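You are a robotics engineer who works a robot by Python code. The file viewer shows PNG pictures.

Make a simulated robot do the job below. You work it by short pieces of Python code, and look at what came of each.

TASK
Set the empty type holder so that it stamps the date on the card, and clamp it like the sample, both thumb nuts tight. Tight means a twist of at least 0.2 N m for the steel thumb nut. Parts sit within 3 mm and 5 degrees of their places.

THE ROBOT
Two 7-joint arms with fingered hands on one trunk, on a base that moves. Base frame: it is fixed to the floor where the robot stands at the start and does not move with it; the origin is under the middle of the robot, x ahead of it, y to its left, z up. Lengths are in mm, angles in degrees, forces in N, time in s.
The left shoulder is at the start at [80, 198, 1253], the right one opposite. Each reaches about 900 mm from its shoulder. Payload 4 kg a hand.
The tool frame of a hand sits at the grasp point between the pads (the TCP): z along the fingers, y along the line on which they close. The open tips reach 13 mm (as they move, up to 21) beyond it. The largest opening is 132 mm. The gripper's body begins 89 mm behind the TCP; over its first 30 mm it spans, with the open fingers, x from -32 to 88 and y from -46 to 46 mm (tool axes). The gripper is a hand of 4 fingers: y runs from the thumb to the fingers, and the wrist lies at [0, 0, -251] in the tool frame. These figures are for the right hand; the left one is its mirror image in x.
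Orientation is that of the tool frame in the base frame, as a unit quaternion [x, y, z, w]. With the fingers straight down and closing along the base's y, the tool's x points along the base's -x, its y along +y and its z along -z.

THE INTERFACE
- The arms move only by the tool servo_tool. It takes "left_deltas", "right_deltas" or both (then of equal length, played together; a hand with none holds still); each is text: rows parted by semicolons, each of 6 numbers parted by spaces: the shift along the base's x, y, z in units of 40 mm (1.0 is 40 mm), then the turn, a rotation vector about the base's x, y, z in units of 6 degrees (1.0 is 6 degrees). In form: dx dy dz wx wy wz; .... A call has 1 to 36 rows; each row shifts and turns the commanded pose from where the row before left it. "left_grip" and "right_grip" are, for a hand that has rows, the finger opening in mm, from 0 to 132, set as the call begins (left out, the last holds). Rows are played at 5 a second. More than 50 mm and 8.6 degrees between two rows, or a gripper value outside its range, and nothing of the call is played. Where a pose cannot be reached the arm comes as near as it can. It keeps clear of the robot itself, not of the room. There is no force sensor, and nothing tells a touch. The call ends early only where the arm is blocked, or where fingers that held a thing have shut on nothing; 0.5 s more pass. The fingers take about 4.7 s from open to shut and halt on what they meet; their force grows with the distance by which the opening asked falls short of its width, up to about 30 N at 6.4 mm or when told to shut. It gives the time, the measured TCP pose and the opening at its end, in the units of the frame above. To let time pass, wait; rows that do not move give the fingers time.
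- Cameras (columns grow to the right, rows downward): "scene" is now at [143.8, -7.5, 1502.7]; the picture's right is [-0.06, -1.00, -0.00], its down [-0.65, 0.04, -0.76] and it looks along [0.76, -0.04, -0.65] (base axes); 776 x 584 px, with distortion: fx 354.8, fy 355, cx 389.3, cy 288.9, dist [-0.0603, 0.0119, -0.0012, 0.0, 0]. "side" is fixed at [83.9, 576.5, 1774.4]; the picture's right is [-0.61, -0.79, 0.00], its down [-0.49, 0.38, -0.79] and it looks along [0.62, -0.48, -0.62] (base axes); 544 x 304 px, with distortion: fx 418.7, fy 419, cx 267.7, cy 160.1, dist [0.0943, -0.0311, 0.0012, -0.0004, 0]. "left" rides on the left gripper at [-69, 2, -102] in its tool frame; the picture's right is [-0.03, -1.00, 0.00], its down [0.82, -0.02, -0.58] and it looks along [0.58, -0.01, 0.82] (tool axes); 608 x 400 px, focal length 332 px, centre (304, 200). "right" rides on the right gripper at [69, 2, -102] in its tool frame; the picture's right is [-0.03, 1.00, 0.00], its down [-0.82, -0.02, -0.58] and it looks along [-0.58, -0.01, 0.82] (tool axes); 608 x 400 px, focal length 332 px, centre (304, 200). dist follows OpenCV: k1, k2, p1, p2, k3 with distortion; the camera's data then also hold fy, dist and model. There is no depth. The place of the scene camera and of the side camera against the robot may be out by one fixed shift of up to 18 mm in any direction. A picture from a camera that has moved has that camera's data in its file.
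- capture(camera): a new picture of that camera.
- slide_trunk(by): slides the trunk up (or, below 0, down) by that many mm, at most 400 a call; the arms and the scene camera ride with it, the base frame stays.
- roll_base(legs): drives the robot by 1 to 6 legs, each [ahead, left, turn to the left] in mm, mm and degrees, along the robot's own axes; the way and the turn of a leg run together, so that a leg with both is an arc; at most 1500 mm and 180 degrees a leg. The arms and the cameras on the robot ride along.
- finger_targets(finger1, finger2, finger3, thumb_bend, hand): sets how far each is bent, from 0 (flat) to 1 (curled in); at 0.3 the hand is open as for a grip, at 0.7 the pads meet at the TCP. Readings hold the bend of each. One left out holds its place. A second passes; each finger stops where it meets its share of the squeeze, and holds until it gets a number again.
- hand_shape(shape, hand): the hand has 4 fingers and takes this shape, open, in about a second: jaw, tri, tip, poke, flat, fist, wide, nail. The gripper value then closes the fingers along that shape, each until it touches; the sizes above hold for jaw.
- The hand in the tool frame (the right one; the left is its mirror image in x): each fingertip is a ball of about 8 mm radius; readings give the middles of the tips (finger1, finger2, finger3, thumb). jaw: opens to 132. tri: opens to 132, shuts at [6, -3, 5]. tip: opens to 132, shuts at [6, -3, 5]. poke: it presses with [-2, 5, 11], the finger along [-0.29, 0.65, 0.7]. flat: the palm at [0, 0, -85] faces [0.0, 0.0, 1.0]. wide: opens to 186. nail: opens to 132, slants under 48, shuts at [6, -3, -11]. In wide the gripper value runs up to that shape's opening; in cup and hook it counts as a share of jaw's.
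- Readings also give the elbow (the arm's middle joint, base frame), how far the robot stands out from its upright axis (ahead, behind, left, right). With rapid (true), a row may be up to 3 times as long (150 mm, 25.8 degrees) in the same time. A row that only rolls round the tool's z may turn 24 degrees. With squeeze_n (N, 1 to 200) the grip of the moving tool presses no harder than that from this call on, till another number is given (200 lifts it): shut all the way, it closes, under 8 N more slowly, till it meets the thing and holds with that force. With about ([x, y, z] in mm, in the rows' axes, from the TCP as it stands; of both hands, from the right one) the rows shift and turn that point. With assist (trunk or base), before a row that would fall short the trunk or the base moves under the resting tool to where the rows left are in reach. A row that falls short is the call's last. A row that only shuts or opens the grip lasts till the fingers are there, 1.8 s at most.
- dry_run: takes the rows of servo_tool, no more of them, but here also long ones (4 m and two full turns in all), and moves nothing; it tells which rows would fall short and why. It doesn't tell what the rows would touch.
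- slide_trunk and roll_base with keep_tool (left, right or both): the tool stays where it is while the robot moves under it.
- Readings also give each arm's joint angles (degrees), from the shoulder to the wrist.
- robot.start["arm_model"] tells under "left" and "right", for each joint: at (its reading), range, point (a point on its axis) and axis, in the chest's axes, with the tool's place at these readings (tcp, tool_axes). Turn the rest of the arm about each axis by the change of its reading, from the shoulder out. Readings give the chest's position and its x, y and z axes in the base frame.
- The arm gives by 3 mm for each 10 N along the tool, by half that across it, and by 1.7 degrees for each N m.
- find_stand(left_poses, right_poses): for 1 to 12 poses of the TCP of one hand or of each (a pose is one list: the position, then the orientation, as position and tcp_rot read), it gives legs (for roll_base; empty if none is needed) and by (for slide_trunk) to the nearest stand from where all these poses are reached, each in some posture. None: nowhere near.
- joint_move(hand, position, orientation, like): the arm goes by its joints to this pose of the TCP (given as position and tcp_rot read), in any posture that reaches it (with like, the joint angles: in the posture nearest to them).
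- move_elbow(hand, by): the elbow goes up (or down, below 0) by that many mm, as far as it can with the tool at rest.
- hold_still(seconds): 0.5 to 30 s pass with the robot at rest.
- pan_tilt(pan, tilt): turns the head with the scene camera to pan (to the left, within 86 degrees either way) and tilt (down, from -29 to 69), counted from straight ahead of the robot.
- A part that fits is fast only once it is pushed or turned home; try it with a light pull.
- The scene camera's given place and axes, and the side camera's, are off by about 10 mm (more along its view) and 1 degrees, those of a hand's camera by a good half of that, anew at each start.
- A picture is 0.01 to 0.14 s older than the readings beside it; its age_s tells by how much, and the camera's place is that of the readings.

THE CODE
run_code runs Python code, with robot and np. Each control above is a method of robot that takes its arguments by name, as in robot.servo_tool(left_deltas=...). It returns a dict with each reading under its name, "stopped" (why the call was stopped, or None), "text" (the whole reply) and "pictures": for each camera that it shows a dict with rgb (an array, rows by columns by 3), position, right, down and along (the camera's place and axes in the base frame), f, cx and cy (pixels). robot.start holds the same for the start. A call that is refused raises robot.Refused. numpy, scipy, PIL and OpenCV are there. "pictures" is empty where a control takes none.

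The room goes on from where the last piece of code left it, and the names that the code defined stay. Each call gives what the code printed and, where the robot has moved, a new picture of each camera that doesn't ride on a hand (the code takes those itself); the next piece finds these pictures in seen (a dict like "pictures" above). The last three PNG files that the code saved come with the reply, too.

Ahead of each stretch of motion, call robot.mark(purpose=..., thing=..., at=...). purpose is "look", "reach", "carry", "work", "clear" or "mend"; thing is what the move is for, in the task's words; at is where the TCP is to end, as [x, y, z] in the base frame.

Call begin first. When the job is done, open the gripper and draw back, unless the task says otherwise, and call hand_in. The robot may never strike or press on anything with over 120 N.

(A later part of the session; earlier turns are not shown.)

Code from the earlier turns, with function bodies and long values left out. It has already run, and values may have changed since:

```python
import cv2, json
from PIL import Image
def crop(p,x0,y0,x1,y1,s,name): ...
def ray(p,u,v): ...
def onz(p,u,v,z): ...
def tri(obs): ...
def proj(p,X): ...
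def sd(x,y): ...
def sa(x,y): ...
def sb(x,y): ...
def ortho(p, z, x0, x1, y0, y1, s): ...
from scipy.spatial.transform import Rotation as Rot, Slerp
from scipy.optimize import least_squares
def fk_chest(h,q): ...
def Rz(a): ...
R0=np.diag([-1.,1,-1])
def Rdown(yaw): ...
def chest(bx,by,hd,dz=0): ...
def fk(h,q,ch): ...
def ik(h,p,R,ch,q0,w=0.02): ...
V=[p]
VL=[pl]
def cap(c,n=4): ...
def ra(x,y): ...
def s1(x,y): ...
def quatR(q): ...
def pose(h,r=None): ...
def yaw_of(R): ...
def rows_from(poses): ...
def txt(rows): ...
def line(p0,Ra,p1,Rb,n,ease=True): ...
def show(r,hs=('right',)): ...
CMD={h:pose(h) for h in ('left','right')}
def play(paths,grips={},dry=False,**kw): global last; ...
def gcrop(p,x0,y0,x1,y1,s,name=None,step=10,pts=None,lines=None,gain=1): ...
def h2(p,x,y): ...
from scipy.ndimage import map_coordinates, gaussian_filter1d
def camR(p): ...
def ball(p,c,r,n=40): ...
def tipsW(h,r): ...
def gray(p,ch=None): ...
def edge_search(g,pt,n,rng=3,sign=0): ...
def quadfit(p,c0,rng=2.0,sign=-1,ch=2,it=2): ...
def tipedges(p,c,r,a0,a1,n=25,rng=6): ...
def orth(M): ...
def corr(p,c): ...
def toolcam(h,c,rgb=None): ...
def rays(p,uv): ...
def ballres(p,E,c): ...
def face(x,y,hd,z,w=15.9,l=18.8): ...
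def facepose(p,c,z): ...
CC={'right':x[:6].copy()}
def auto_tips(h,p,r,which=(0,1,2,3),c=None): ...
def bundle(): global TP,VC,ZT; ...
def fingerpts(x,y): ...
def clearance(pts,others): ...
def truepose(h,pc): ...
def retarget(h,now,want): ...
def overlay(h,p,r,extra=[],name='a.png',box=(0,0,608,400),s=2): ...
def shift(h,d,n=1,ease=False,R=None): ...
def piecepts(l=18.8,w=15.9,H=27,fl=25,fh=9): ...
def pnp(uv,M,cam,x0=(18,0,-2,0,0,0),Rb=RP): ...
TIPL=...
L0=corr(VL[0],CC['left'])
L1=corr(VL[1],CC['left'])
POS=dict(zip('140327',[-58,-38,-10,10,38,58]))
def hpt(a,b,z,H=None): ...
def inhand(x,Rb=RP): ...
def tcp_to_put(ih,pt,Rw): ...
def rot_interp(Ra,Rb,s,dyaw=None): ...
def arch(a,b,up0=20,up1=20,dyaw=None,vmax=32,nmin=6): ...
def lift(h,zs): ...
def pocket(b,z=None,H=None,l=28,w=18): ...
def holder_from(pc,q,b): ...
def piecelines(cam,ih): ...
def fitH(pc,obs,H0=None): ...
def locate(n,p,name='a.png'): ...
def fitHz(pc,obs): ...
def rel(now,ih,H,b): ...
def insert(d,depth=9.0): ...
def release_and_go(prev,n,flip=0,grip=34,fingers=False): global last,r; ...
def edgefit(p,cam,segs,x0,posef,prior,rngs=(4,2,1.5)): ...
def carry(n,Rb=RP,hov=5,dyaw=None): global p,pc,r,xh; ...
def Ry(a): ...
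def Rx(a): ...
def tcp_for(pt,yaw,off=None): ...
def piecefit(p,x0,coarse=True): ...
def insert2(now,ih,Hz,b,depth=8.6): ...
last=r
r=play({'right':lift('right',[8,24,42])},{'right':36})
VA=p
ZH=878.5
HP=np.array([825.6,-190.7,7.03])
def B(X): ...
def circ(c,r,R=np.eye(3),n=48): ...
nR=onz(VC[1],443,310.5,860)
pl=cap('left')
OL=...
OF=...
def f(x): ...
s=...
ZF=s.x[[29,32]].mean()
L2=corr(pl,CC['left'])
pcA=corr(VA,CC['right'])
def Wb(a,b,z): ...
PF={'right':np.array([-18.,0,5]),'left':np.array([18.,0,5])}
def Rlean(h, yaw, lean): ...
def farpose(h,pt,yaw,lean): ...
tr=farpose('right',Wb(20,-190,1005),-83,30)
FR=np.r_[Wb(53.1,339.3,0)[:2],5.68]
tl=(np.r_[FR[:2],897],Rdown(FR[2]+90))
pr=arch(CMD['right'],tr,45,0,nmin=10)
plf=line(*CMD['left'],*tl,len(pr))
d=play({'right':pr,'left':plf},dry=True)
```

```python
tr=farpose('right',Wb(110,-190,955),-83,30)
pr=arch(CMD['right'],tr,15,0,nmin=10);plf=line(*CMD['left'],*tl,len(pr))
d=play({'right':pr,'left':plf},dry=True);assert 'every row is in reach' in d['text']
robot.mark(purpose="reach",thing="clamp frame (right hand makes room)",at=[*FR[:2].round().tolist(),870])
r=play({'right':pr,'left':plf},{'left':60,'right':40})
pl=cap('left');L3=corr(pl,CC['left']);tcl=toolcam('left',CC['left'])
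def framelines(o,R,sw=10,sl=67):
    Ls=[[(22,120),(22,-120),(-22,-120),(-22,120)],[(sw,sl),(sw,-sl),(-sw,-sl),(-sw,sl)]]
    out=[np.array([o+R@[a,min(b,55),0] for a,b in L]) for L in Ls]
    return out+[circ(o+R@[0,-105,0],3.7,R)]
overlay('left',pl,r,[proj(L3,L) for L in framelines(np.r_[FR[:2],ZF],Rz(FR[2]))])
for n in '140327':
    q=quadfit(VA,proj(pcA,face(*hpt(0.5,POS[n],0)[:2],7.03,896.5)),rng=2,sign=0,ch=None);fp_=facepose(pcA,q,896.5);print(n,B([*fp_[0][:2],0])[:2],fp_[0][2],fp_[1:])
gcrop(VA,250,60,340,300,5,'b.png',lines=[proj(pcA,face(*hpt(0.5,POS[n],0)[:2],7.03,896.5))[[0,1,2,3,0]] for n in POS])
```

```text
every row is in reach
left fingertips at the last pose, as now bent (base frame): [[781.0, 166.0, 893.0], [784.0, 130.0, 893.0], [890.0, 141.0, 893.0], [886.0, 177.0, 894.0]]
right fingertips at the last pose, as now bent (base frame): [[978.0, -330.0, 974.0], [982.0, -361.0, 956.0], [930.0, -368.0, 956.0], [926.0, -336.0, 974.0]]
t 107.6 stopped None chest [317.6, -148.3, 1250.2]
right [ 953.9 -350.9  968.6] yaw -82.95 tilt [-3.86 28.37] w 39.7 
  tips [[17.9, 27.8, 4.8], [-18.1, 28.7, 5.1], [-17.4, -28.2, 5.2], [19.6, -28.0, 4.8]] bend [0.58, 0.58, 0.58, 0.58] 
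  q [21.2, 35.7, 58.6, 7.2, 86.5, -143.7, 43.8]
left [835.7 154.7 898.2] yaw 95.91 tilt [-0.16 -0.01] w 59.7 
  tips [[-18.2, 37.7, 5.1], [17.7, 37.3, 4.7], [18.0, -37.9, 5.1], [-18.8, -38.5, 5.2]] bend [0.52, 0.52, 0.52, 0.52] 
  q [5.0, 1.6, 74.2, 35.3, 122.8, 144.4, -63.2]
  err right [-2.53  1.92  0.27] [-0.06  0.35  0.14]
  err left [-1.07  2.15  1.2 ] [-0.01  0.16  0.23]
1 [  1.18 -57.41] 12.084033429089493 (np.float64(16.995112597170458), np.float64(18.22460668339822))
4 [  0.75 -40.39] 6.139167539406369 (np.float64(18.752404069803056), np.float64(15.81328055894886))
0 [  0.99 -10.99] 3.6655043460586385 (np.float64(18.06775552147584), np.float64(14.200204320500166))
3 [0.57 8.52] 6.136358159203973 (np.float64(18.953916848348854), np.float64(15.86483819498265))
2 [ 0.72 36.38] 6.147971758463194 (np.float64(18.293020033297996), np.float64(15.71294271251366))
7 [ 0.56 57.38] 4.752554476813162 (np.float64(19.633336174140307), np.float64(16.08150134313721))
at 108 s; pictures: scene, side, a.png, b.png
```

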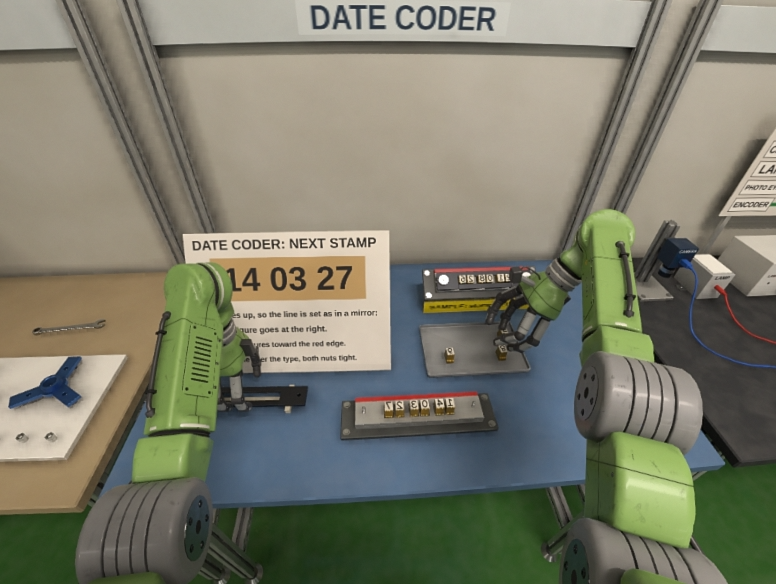

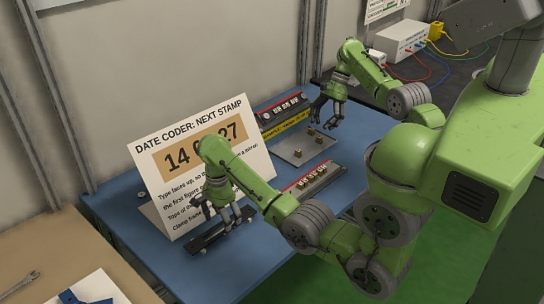

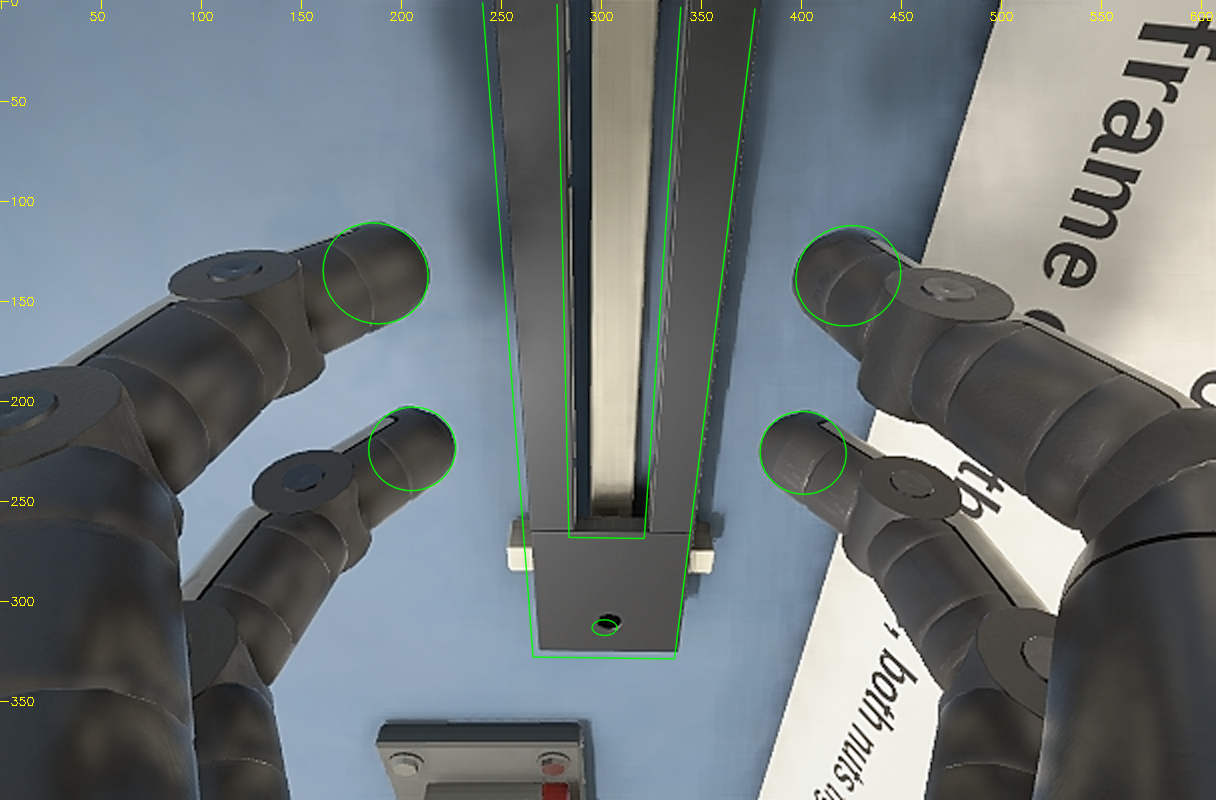

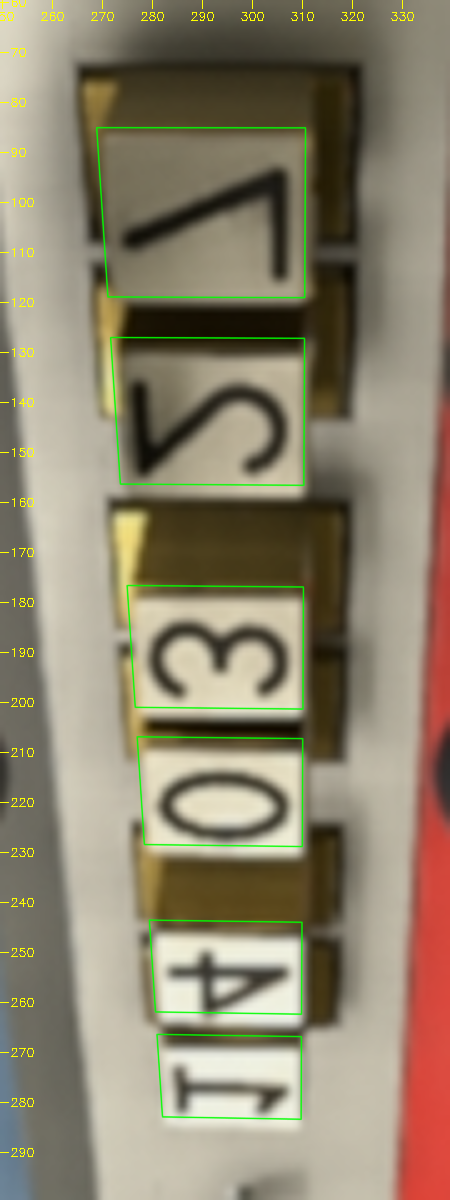

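```python
gcrop(pl,240,230,380,340,8,'a.png',gain=1.5)
gcrop(pl,230,0,400,60,7,'b.png',gain=1.5)
for n,a,b in [('cFR',(286,244.3),(269.3,324)),('cBR',(335,245.3),(339.5,325)),('hole',(311,232.4),(304.3,310.5)),('sFR',(300.6,195.6),(287.3,265)),('sBR',(325.8,196.5),(324.5,265.7))]:
    X=tri([(L2,*a),(L3,*b)]);print(n,X,B(X[0]))
print('plate',B(onz(L3,188,372,859.5)),B(onz(L3,296,372,859.5)))
```

```text
cFR (array([828.07,  25.09, 860.54]), [0.43, 0.43]) [ 28.86 213.86 860.54]
cBR (array([872.73,  31.29, 861.93]), [0.77, 0.77]) [ 73.94 214.56 861.93]
hole (array([848.61,  43.66, 862.15]), [0.58, 0.58]) [ 51.52 229.78 862.15]
sFR (array([834.69,  80.24, 860.52]), [0.63, 0.63]) [ 42.18 267.79 860.52]
sBR (array([855.26,  82.67, 861.14]), [0.61, 0.61]) [ 62.89 267.69 861.14]
plate [-36.44 152.65 859.5 ] [ 45.45 152.54 859.5 ]
at 108 s; pictures: a.png, b.png
```

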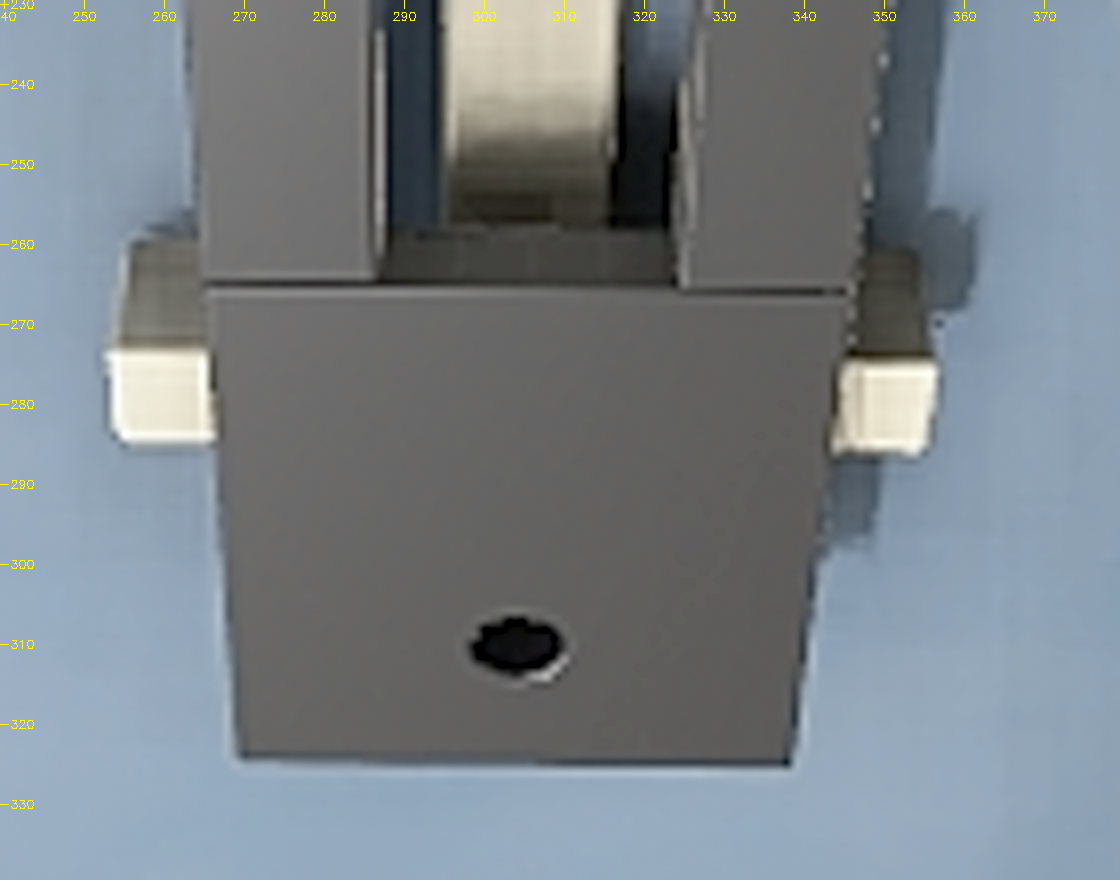

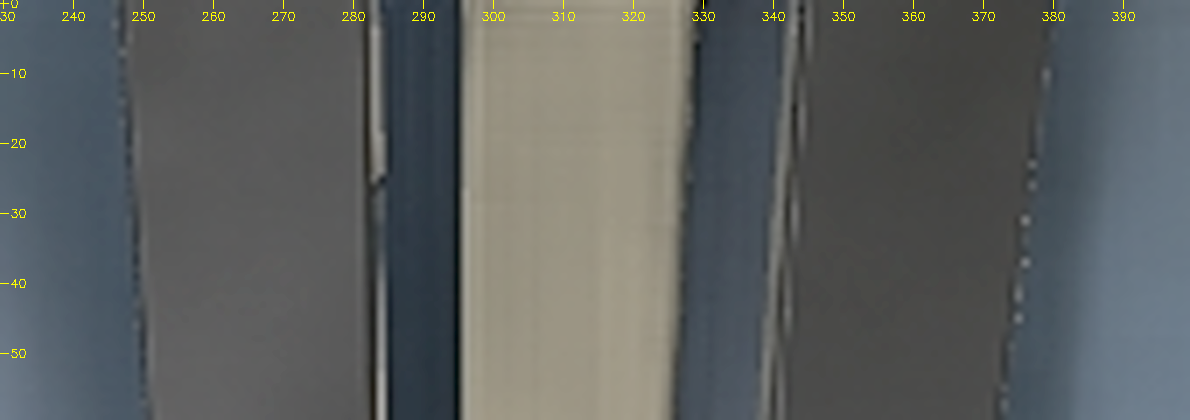

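```python
def lineres(cam,u,A,Bp):
    a,b=proj(cam,np.array([A,Bp]));d=(b-a)/np.linalg.norm(b-a);return (np.array(u)-a)@[d[1],-d[0]]
FO={0:dict(pts=[('cFR',(231.3,62.3)),('hole',(201.5,21.7))],ln=[('F',(2,54.3)),('F',(100,58))]),
    1:dict(pts=[('cFR',(286,244.3)),('cBR',(335,245.3)),('hole',(311,232.4)),('sR',(313.2,196)),('sL',(324.6,2.2))],ln=[('F',(286.8,1)),('B',(363.7,3.5))]),
    2:dict(pts=[('cFR',(269.2,324.3)),('cBR',(338.4,325.3)),('hole',(304.5,310.3)),('sR',(305.7,265.3))],ln=[('F',(247,3)),('B',(379.6,3)),('F',(249.8,50)),('B',(374,50)),('F',(265,265)),('B',(346,266))])}
def f(x):
    o=np.r_[x[:2],x[3]];R=Rz(x[2]);w,L,hl,sl=x[4:8];M=dict(cFR=(-w,-L,0),cBR=(w,-L,0),hole=(0,-hl,0),sR=(0,-sl,0),sL=(0,sl,0))
    out=[x[8:]/np.tile([.7,.7,.7,.12,.12,.12],3),[(hl-105)/.5]]
    for k,c in enumerate([corr(VL[0],CC['left']),L2,L3]):
        c=corr(c,x[8+6*k:14+6*k])
        for n,u in FO[k]['pts']: out.append((proj(c,o+R@M[n])[0]-u)/.4)
        for n,u in FO[k]['ln']:
            a=-w if n=='F' else w;out.append([lineres(c,u,o+R@[a,-120,0],o+R@[a,0,0])/.4])
    return np.concatenate(out)
s=least_squares(f,np.r_[FR,ZF,22,120,105,67,np.zeros(18)]);print(s.x,np.sqrt(np.mean(s.fun**2)));print(np.sqrt(np.diag(np.linalg.inv(s.jac.T@s.jac)))[:8])
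FRx=s.x.copy();L3c=corr(L3,s.x[20:26]);now=truepose('left',L3c);print(now[0],yaw_of(now[1]),CMD['left'][0])
print('slot w',np.linalg.norm(onz(L3c,282.2,3,FRx[3])-onz(L3c,344.6,3,FRx[3])),np.linalg.norm(onz(L3c,284.3,3,FRx[3]-4)-onz(L3c,342.2,3,FRx[3]-4)))
print('thick',[(onz(L3c,305.7,258.3,FRx[3]-t)-onz(L3c,305.7,265.3,FRx[3]))[1] for t in (3,4,5)])
```

```text
[837.51 151.99   5.68 865.49  21.91 119.97 105.17  67.08  -0.05  -0.34  -0.3    0.04  -0.02   0.03   0.22  -0.3    0.28   0.02   0.02   0.01  -0.66   0.31
  -0.19  -0.06  -0.05  -0.01] 0.48123813379562824
[0.47 0.52 0.08 0.83 0.11 0.42 0.35 0.3 ]
[835.35 152.63 897.61] 95.86569540233656 [836.77 152.55 897.  ]
slot w 20.582857873397437 19.69929435508779
thick [np.float64(2.244311764218807), np.float64(1.2615613562277588), np.float64(0.2788109482367247)]
at 108 s; pictures: none, as the robot has not moved
```

```python
want=(np.r_[FRx[:2],867.8],Rdown(FRx[2]+90))
r=play({'left':line(*CMD['left'],*retarget('left',now,want),5)})
pl0=cap('left')
r=play({'left':[CMD['left']]},{'left':36},squeeze_n=24)
pl=cap('left')
RFR=np.array([[0,-1,0],[-1,0,0],[0,0,-1.]])  # frame axes in left tool
def framefit(p,x0):
    segs=[((-22,52,0),(-22,32,0)),((22,52,0),(22,32,0)),((-22,-35,0),(-22,-60,0)),((22,-35,0),(22,-60,0)),((-22,-95,0),(-22,-117,0)),((22,-95,0),(22,-117,0)),((-19,-120,0),(19,-120,0)),((-20,-67.1,0),(20,-67.1,0))]
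    pf=lambda x,M:M@inhand(x,RFR)[1].T+x[:3];x0=np.array(x0,float)
    x,E=edgefit(p,tcl,segs,x0,pf,lambda y:(y-x0)/np.array([5,5,2,1,1,5]),rngs=(5,2.5,1.5));print('frame in hand',x);return x,E
xf0,E=framefit(pl0,[0,0,2.3,0,0,0])
xf,E=framefit(pl,xf0)
gcrop(pl,140,0,480,400,3,'a.png',step=20,gain=1.4,pts=E,lines=[proj(tcl,L) for L in framelines(*inhand(xf,RFR))])
```

```text
t 109.0 stopped None chest [317.7, -148.3, 1250.2]
left [839.3 153.9 870. ] yaw 95.43 tilt [0.24 0.09] w 59.7 
  tips [[-18.2, 37.7, 5.1], [17.7, 37.3, 4.7], [18.0, -37.9, 5.1], [-18.8, -38.5, 5.2]] bend [0.52, 0.52, 0.52, 0.52] 
  q [4.9, 1.5, 68.4, 39.0, 126.8, 139.1, -59.6]
  err left [0.37 2.   2.81] [ 0.16  0.04 -0.07]
t 110.3 stopped None chest [317.7, -148.3, 1250.2]
left [838.6 153.3 869.3] yaw 95.43 tilt [0.24 0.09] w 41.1 
  tips [[-18.1, 27.3, 3.8], [17.5, 26.5, 3.9], [17.7, -27.0, 4.2], [-17.9, -27.0, 3.9]] bend [0.59, 0.59, 0.59, 0.57] 
  q [4.8, 1.4, 68.3, 39.1, 126.9, 138.9, -59.5]
  err left [-0.33  1.4   2.11] [ 0.16  0.04 -0.07]
frame in hand [ 1.05  0.52  3.57 -0.1   0.25 -0.35]
frame in hand [ 1.14 -0.22  2.95  0.06  0.42 -0.01]
at 110 s; pictures: scene, side, a.png
```

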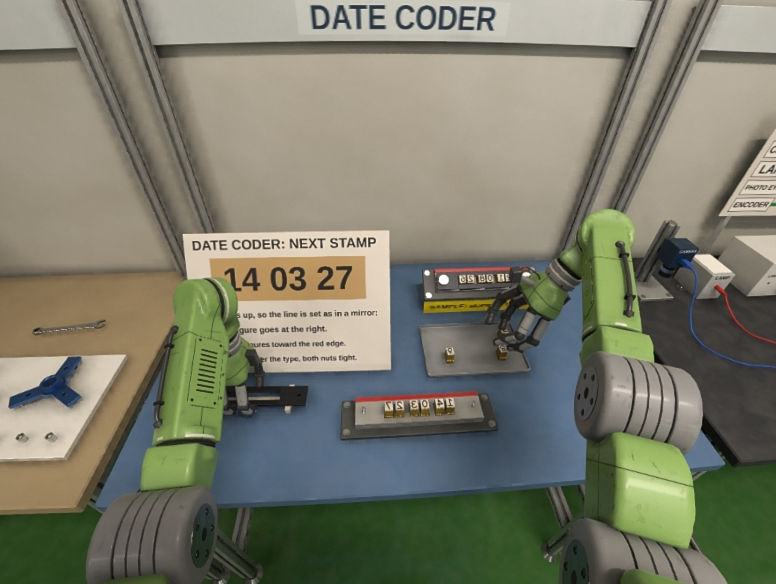

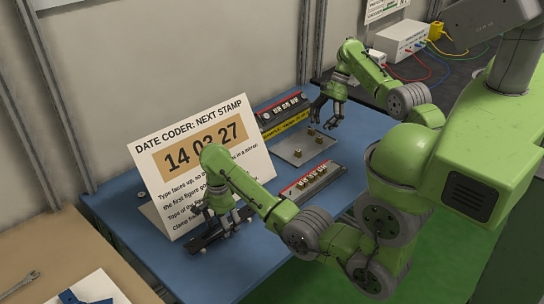

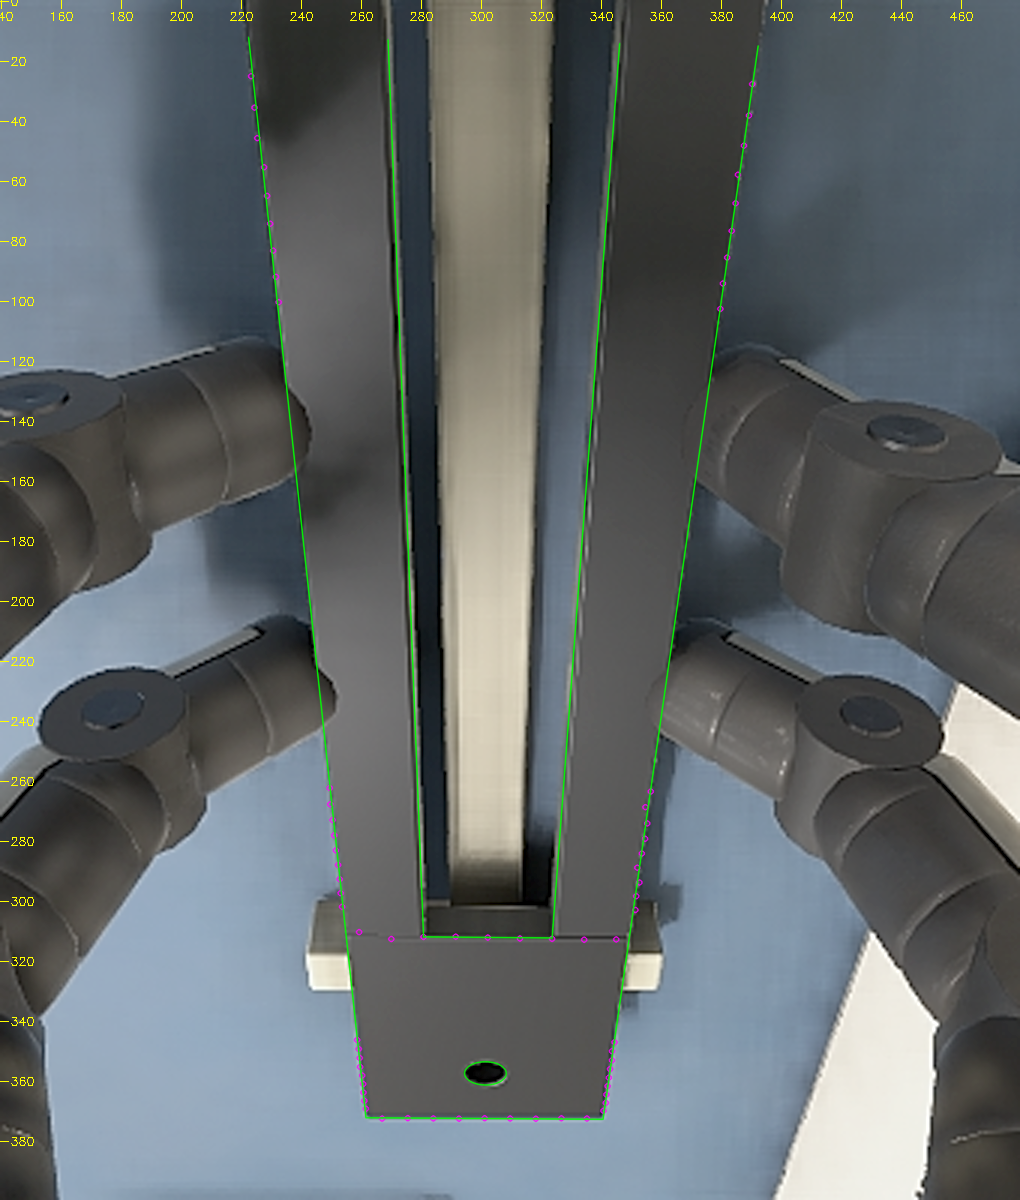

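```python
BL=np.array([0.3,-1.0,-1.2])
t=tcp_to_put(inhand(xf,RFR),hpt(0,0,908),Rz(HP[2]))
robot.mark(purpose="carry",thing="clamp frame onto the holder",at=(t[0]-[0,0,20]).round().tolist())
ps=lift('left',[4,12,26,44]);d=play({'left':ps+arch(ps[-1],(t[0]+BL,t[1]),30,25)},dry=True);assert 'every row is in reach' in d['text']
r=play({'left':ps})
pl=cap('left');xf1,E=framefit(pl,xf)
gcrop(pl,140,0,480,400,3,'b.png',step=20,gain=1.4,pts=E,lines=[proj(tcl,L) for L in framelines(*inhand(xf1,RFR))])
assert np.abs(xf1-xf).max()<2.5 and r['left_gripper_width']>38
xf=xf1;t=tcp_to_put(inhand(xf,RFR),hpt(0,0,908),Rz(HP[2]))
r=play({'left':arch(CMD['left'],(t[0]+BL,t[1]),30,25)})
pl=cap('left');xf,E=framefit(pl,xf);L4=corr(pl,CC['left'])
def typelines(cam,H=None,z=897.3): return [(proj(cam,face(*hpt(0,POS[n],0,H)[:2],(HP if H is None else H)[2],z))[[0,1,2,3,0]],(255,0,255)) for n in POS]
gcrop(pl,140,0,480,400,3,'a.png',step=20,gain=1.2,lines=[proj(tcl,L) for L in framelines(*inhand(xf,RFR))]+typelines(L4))
```

```text
every row is in reach
left fingertips at the last pose, as now bent (base frame): [[795.0, -175.0, 908.0], [799.0, -210.0, 907.0], [853.0, -204.0, 907.0], [848.0, -168.0, 908.0]]
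t 111.6 stopped None chest [317.7, -148.4, 1250.2]
left [838.7 151.4 912.9] yaw 95.43 tilt [0.24 0.09] w 41.1 
  tips [[-18.1, 27.3, 3.8], [17.5, 26.5, 3.9], [17.7, -27.0, 4.2], [-17.9, -27.0, 3.9]] bend [0.59, 0.59, 0.59, 0.57] 
  q [4.7, 2.2, 75.9, 34.3, 121.3, 146.2, -64.9]
  err left [-0.23 -0.5   1.71] [ 0.16  0.04 -0.07]
frame in hand [ 1.25 -0.16  2.67 -0.41  0.27 -0.03]
t 115.9 stopped None chest [317.0, -150.4, 1252.9]
left [ 825.7 -187.8  911.1] yaw 96.89 tilt [0.31 0.18] w 41.1 
  tips [[-18.1, 27.3, 3.8], [17.5, 26.5, 3.9], [17.7, -27.0, 4.2], [-17.9, -27.0, 3.9]] bend [0.59, 0.59, 0.59, 0.57] 
  q [-35.4, 16.1, 57.0, 39.9, 119.6, 147.9, -24.6]
  err left [0.13 2.7  1.63] [-0.13  0.06 -0.11]
frame in hand [ 0.96 -0.15  2.76  0.03  0.33 -0.06]
at 116 s; pictures: scene, side, b.png, a.png
```

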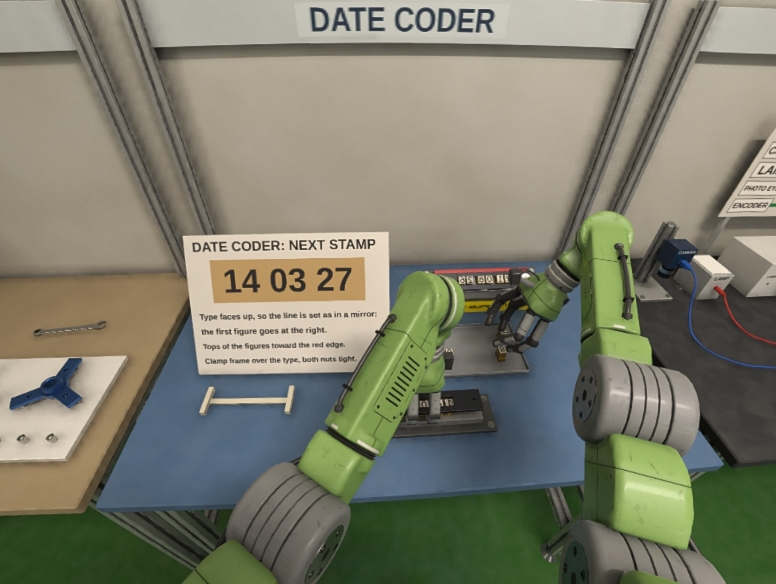

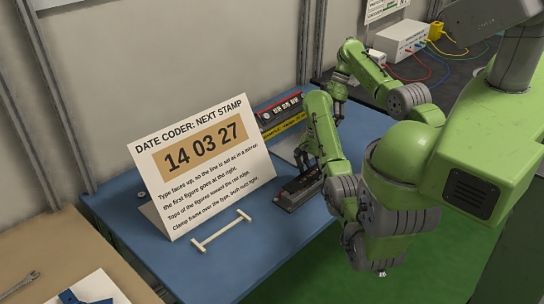

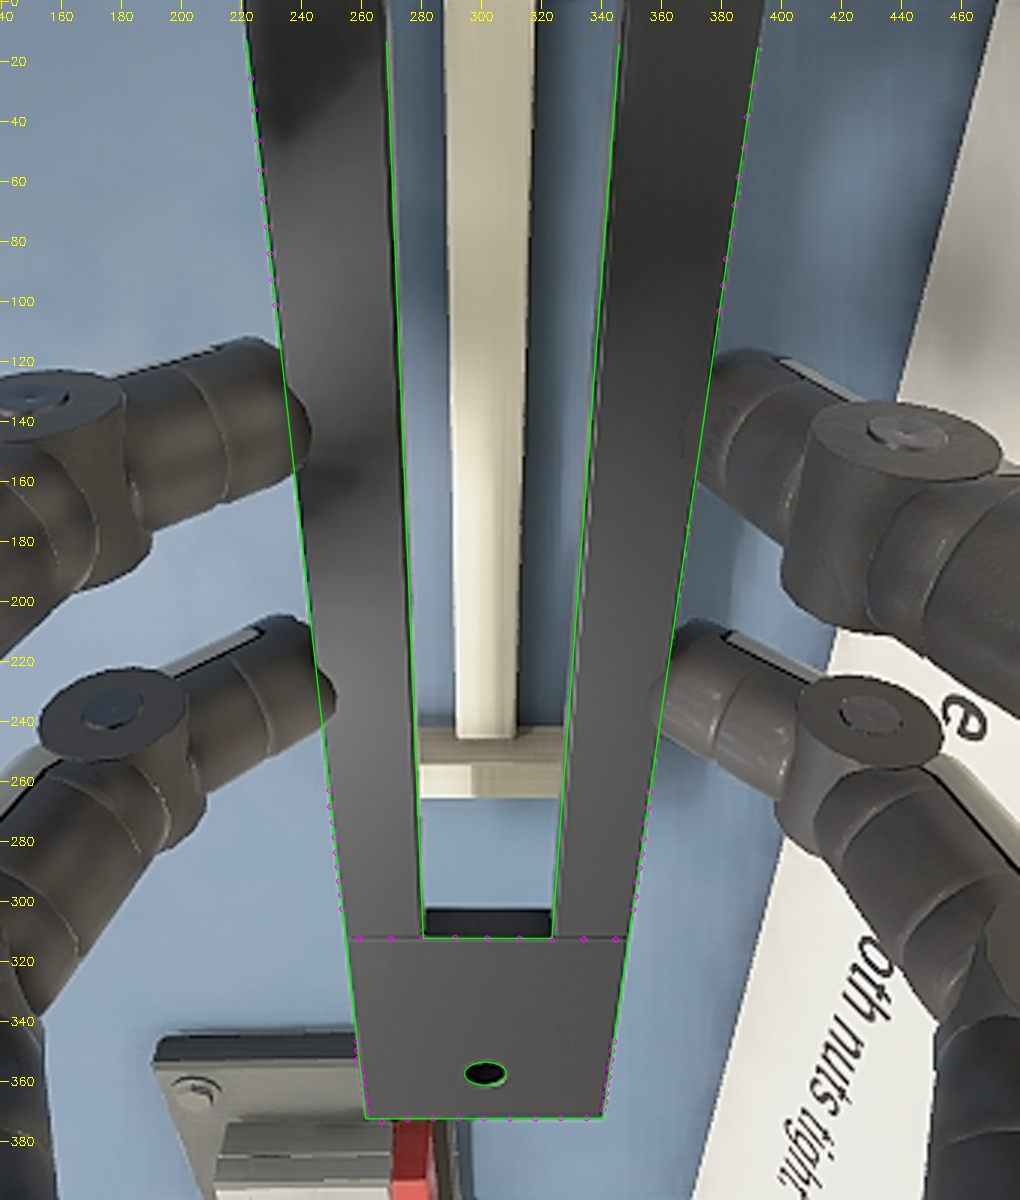

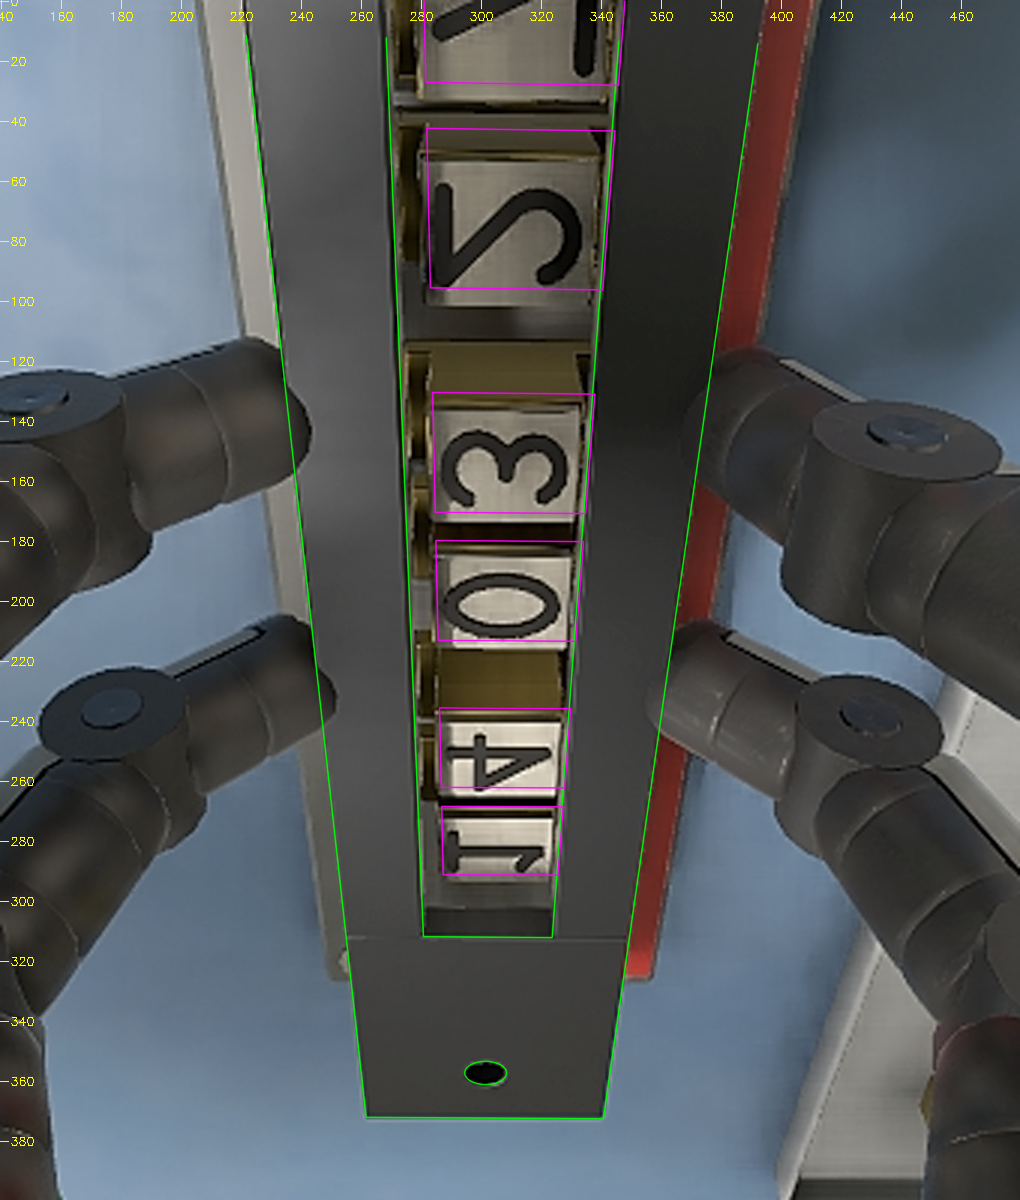

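```python
def rowfit(p,cam,x0):
    segs=[]
    for n,b in POS.items():
        segs.append(((-7.5,b-7.9,0),(7.5,b-7.9,0)))
        if n!='7': segs+=[((-9.2,b+6,0),(-9.2,b-6,0)),((9.2,b+6,0),(9.2,b-6,0))]
    segs+=[((-23.3,58,-18.8),(-23.3,35,-18.8)),((34.3,58,-18.8),(34.3,35,-18.8)),((34.3,-60,-18.8),(34.3,-115,-18.8)),((29,-120.5,-18.8),(33,-120.5,-18.8))][:0]
    pf=lambda x,M:M@Rz(x[2]).T+[x[0],x[1],x[3]];x0=np.array(x0,float)
    x,E=edgefit(p,cam,segs,x0,pf,lambda y:(y-x0)/np.array([5,5,2,2]),rngs=(2,1.5));print('row',x);return x,E
fe={'7':(311,33.3),'2':(309,101.7),'3':(307.2,173.2),'0':(306.6,216),'4':(305.6,265),'1':(305.2,293.2)}
s=least_squares(lambda x:np.concatenate([proj(L4,hpt(0,POS[n]-7.9,x[3],x))[0]-u for n,u in fe.items()]),np.r_[HP,897]);print(s.x,s.fun)
Hr,E=rowfit(pl,L4,s.x)
now=truepose('left',L4)
def frel(now,xf,Hr):
    ih=inhand(xf,RFR);c=now[0]+now[1]@(ih[0]+ih[1]@[0,0,-5]);print('frame underside rel',Rz(-Hr[2])@(c-[Hr[0],Hr[1],Hr[3]]),np.degrees(Rot.from_matrix(Rz(-Hr[2])@now[1]@ih[1]).as_rotvec()))
frel(now,xf,Hr)
a=gcrop(pl,255,0,365,180,6,None,gain=1.2,pts=E);b=gcrop(pl,255,160,365,340,6,None,gain=1.2,pts=E)
Image.fromarray(np.hstack([a,b])).save('a.png')
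print('red end',Rz(-Hr[2])@(onz(L4,353,326,Hr[3]-18.8)-[Hr[0],Hr[1],0]))
```

```text
[ 825.06 -192.48    7.09  897.22] [-0.32  0.31  0.19 -1.    0.37  0.97  0.04  0.18 -0.02 -0.52 -0.26  0.04]
row [ 824.8  -192.41    6.88  897.25]
frame underside rel [-1.12  1.41  5.95] [-0.2  -0.37  0.17]
red end [  32.17 -119.89  878.45]
at 116 s; pictures: a.png
```

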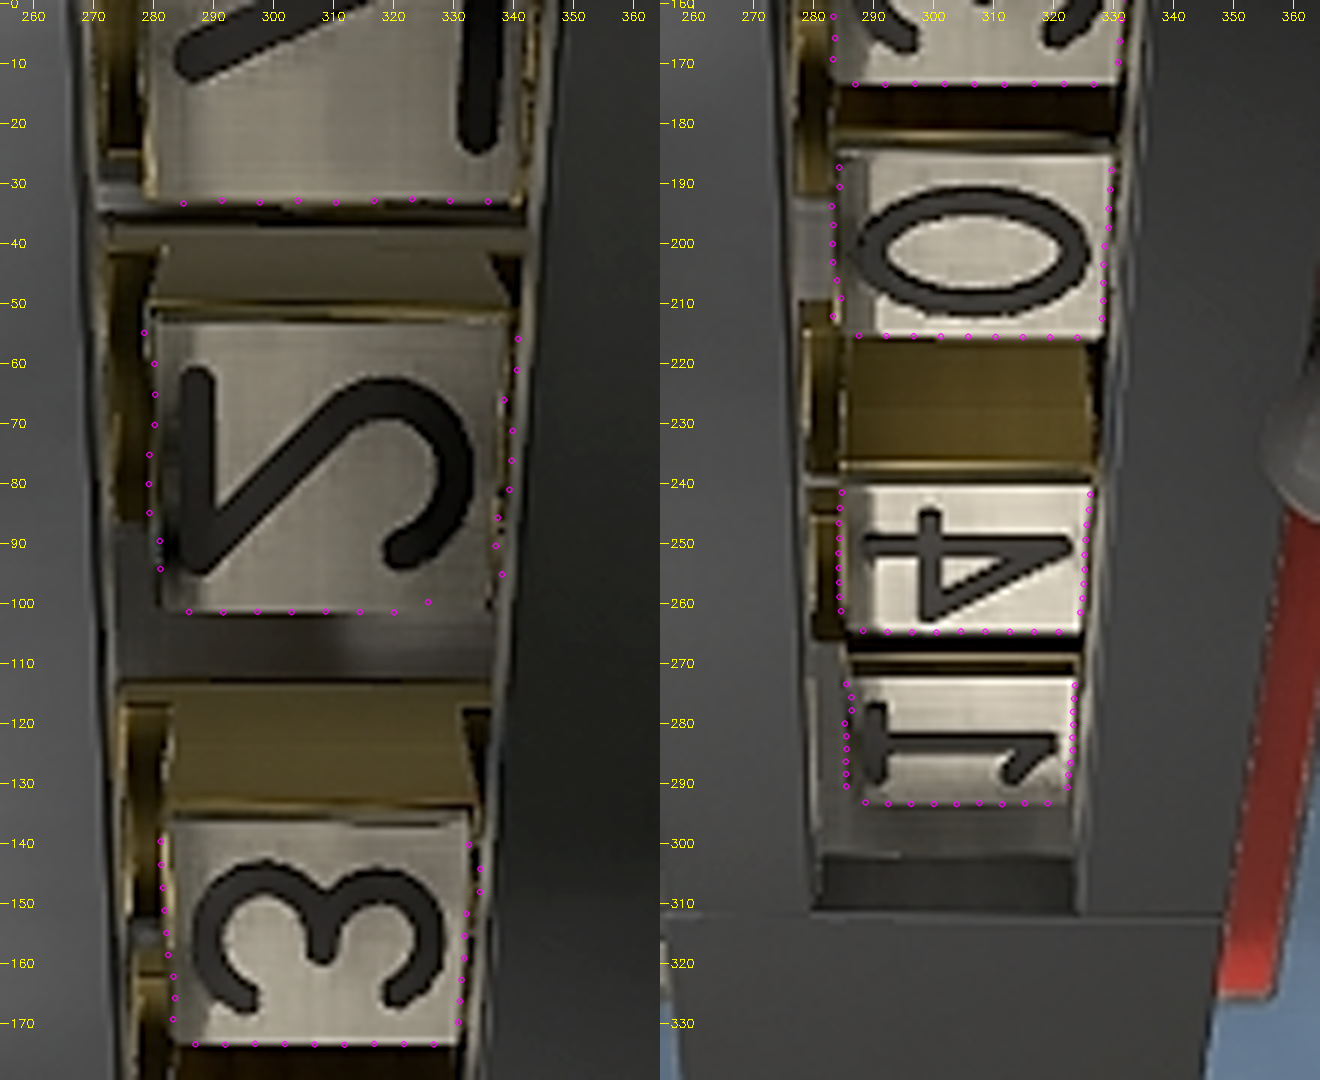

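```python
def fput(h): return retarget('left',now,tcp_to_put(inhand(xf,RFR),hpt(0,0,Hr[3]+5+h,Hr),Rz(Hr[2])))
r=play({'left':[fput(3.5),fput(1.5)]})
pl=cap('left');xf,E=framefit(pl,xf);L4=corr(pl,CC['left']);now=truepose('left',L4)
def rowfit2(pl,L4,Hr):
    g=cv2.GaussianBlur(gray(pl,2),(0,0),1);best=(-1e9,None)
    for da in np.arange(-2.5,2.6,.5):
        for db in np.arange(-2.5,2.6,.5):
            x=Hr+np.r_[(Rz(7)@[da,db,0])[:2],0,0];I=[];Ou=[]
            for n,b in POS.items():
                if n=='7':continue
                for t in (-5,0,5):
                    I+=[(t,b-7.3,0),(8.6,b+t,0),(-8.6,b+t,0)];Ou+=[(t,b-8.5,0),(9.8,b+t,0),(-9.8,b+t,0)]
            v=lambda M:map_coordinates(g,proj(L4,np.array(M)@Rz(x[2]).T+[x[0],x[1],x[3]]).T[::-1],order=1).mean()
            sc=v(I)-v(Ou)
            if sc>best[0]:best=(sc,x)
    return rowfit(pl,L4,best[1])
Hr,E=rowfit2(pl,L4,Hr);frel(now,xf,Hr)
def two(pl,E=None):
    a=gcrop(pl,255,0,365,190,5,None,gain=1.2,pts=E);b=gcrop(pl,255,190,365,380,5,None,gain=1.2,pts=E)
    Image.fromarray(np.hstack([a,b])).save('a.png')
two(pl,E)
```

```text
t 116.6 stopped None chest [317.2, -150.5, 1252.9]
left [ 826.1 -191.   908. ] yaw 97.06 tilt [0.05 0.57] w 41.1 
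  tips [[-18.1, 27.3, 3.8], [17.5, 26.5, 3.9], [17.7, -27.0, 4.2], [-17.9, -27.0, 3.9]] bend [0.59, 0.59, 0.59, 0.57] 
  q [-35.8, 17.1, 55.8, 39.5, 119.7, 147.3, -24.0]
  err left [-0.8   0.79  2.98] [ 0.1  -0.07  0.23]
frame in hand [ 1.   -0.15  2.8   0.09  0.33 -0.07]
row [ 824.78 -192.1     6.7   896.47]
frame underside rel [ 0.2  -1.16  2.43] [ 0.42 -0.31  0.22]
at 117 s; pictures: scene, side, a.png
```

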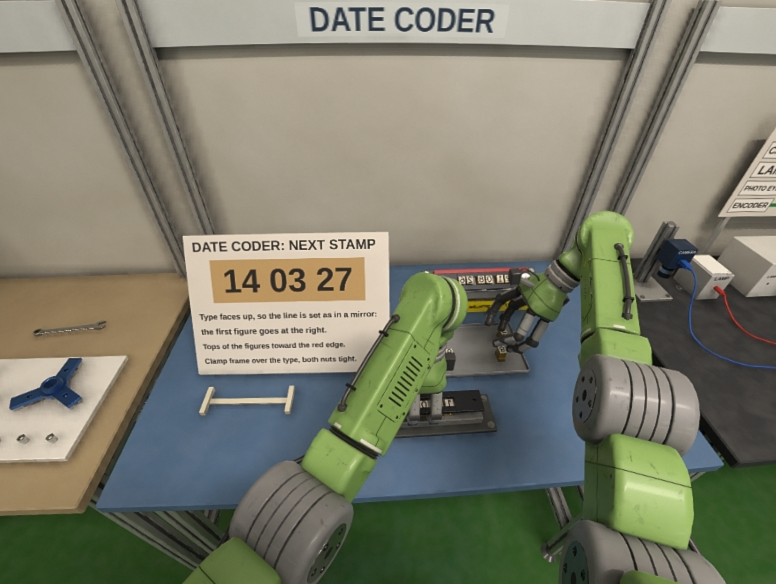

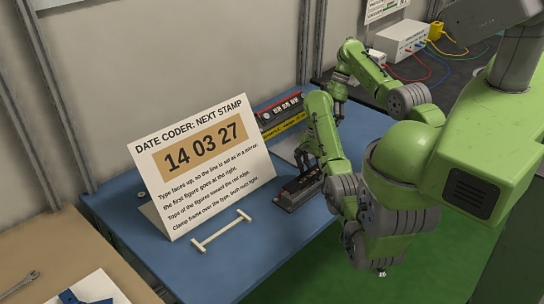

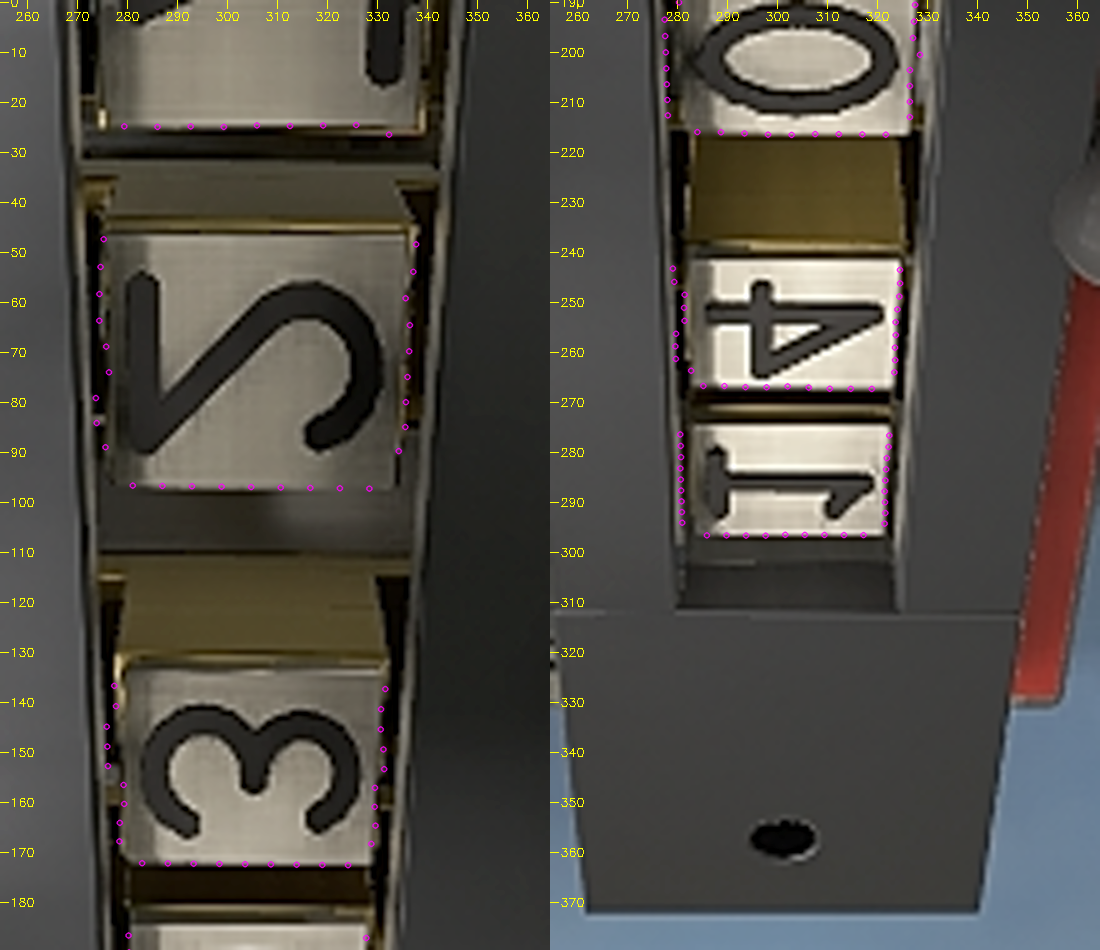

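```python
c0=CMD['left'][0]+Rz(7)@np.array([-.1,.8,0]);R_=CMD['left'][1]
r=play({'left':[(c0-[0,0,z],R_) for z in (.7,2,3.7,5.5,7.5)]})
pl=cap('left');xf2,E=framefit(pl,xf);L4=corr(pl,CC['left']);now=truepose('left',L4)
Hr,E=rowfit2(pl,L4,Hr);frel(now,xf2,Hr);two(pl,E)
```

```text
t 118.1 stopped None chest [317.1, -150.5, 1252.9]
left [ 826.  -190.   899.3] yaw 97.06 tilt [0.12 0.66] w 41.1 
  tips [[-18.1, 27.3, 3.8], [17.5, 26.5, 3.9], [17.7, -27.0, 4.2], [-17.9, -27.0, 3.9]] bend [0.59, 0.59, 0.59, 0.57] 
  q [-35.7, 16.9, 54.2, 40.6, 120.8, 145.9, -22.9]
  err left [-0.71  1.01  1.78] [ 0.19 -0.14  0.23]
frame in hand [ 1.14 -0.18  2.71 -0.33  0.31 -0.08]
row [ 826.13 -193.22    7.16  896.03]
frame underside rel [ 0.15 -0.53 -4.86] [ 0.37 -0.01  0.01]
at 118 s; pictures: scene, side, a.png
```

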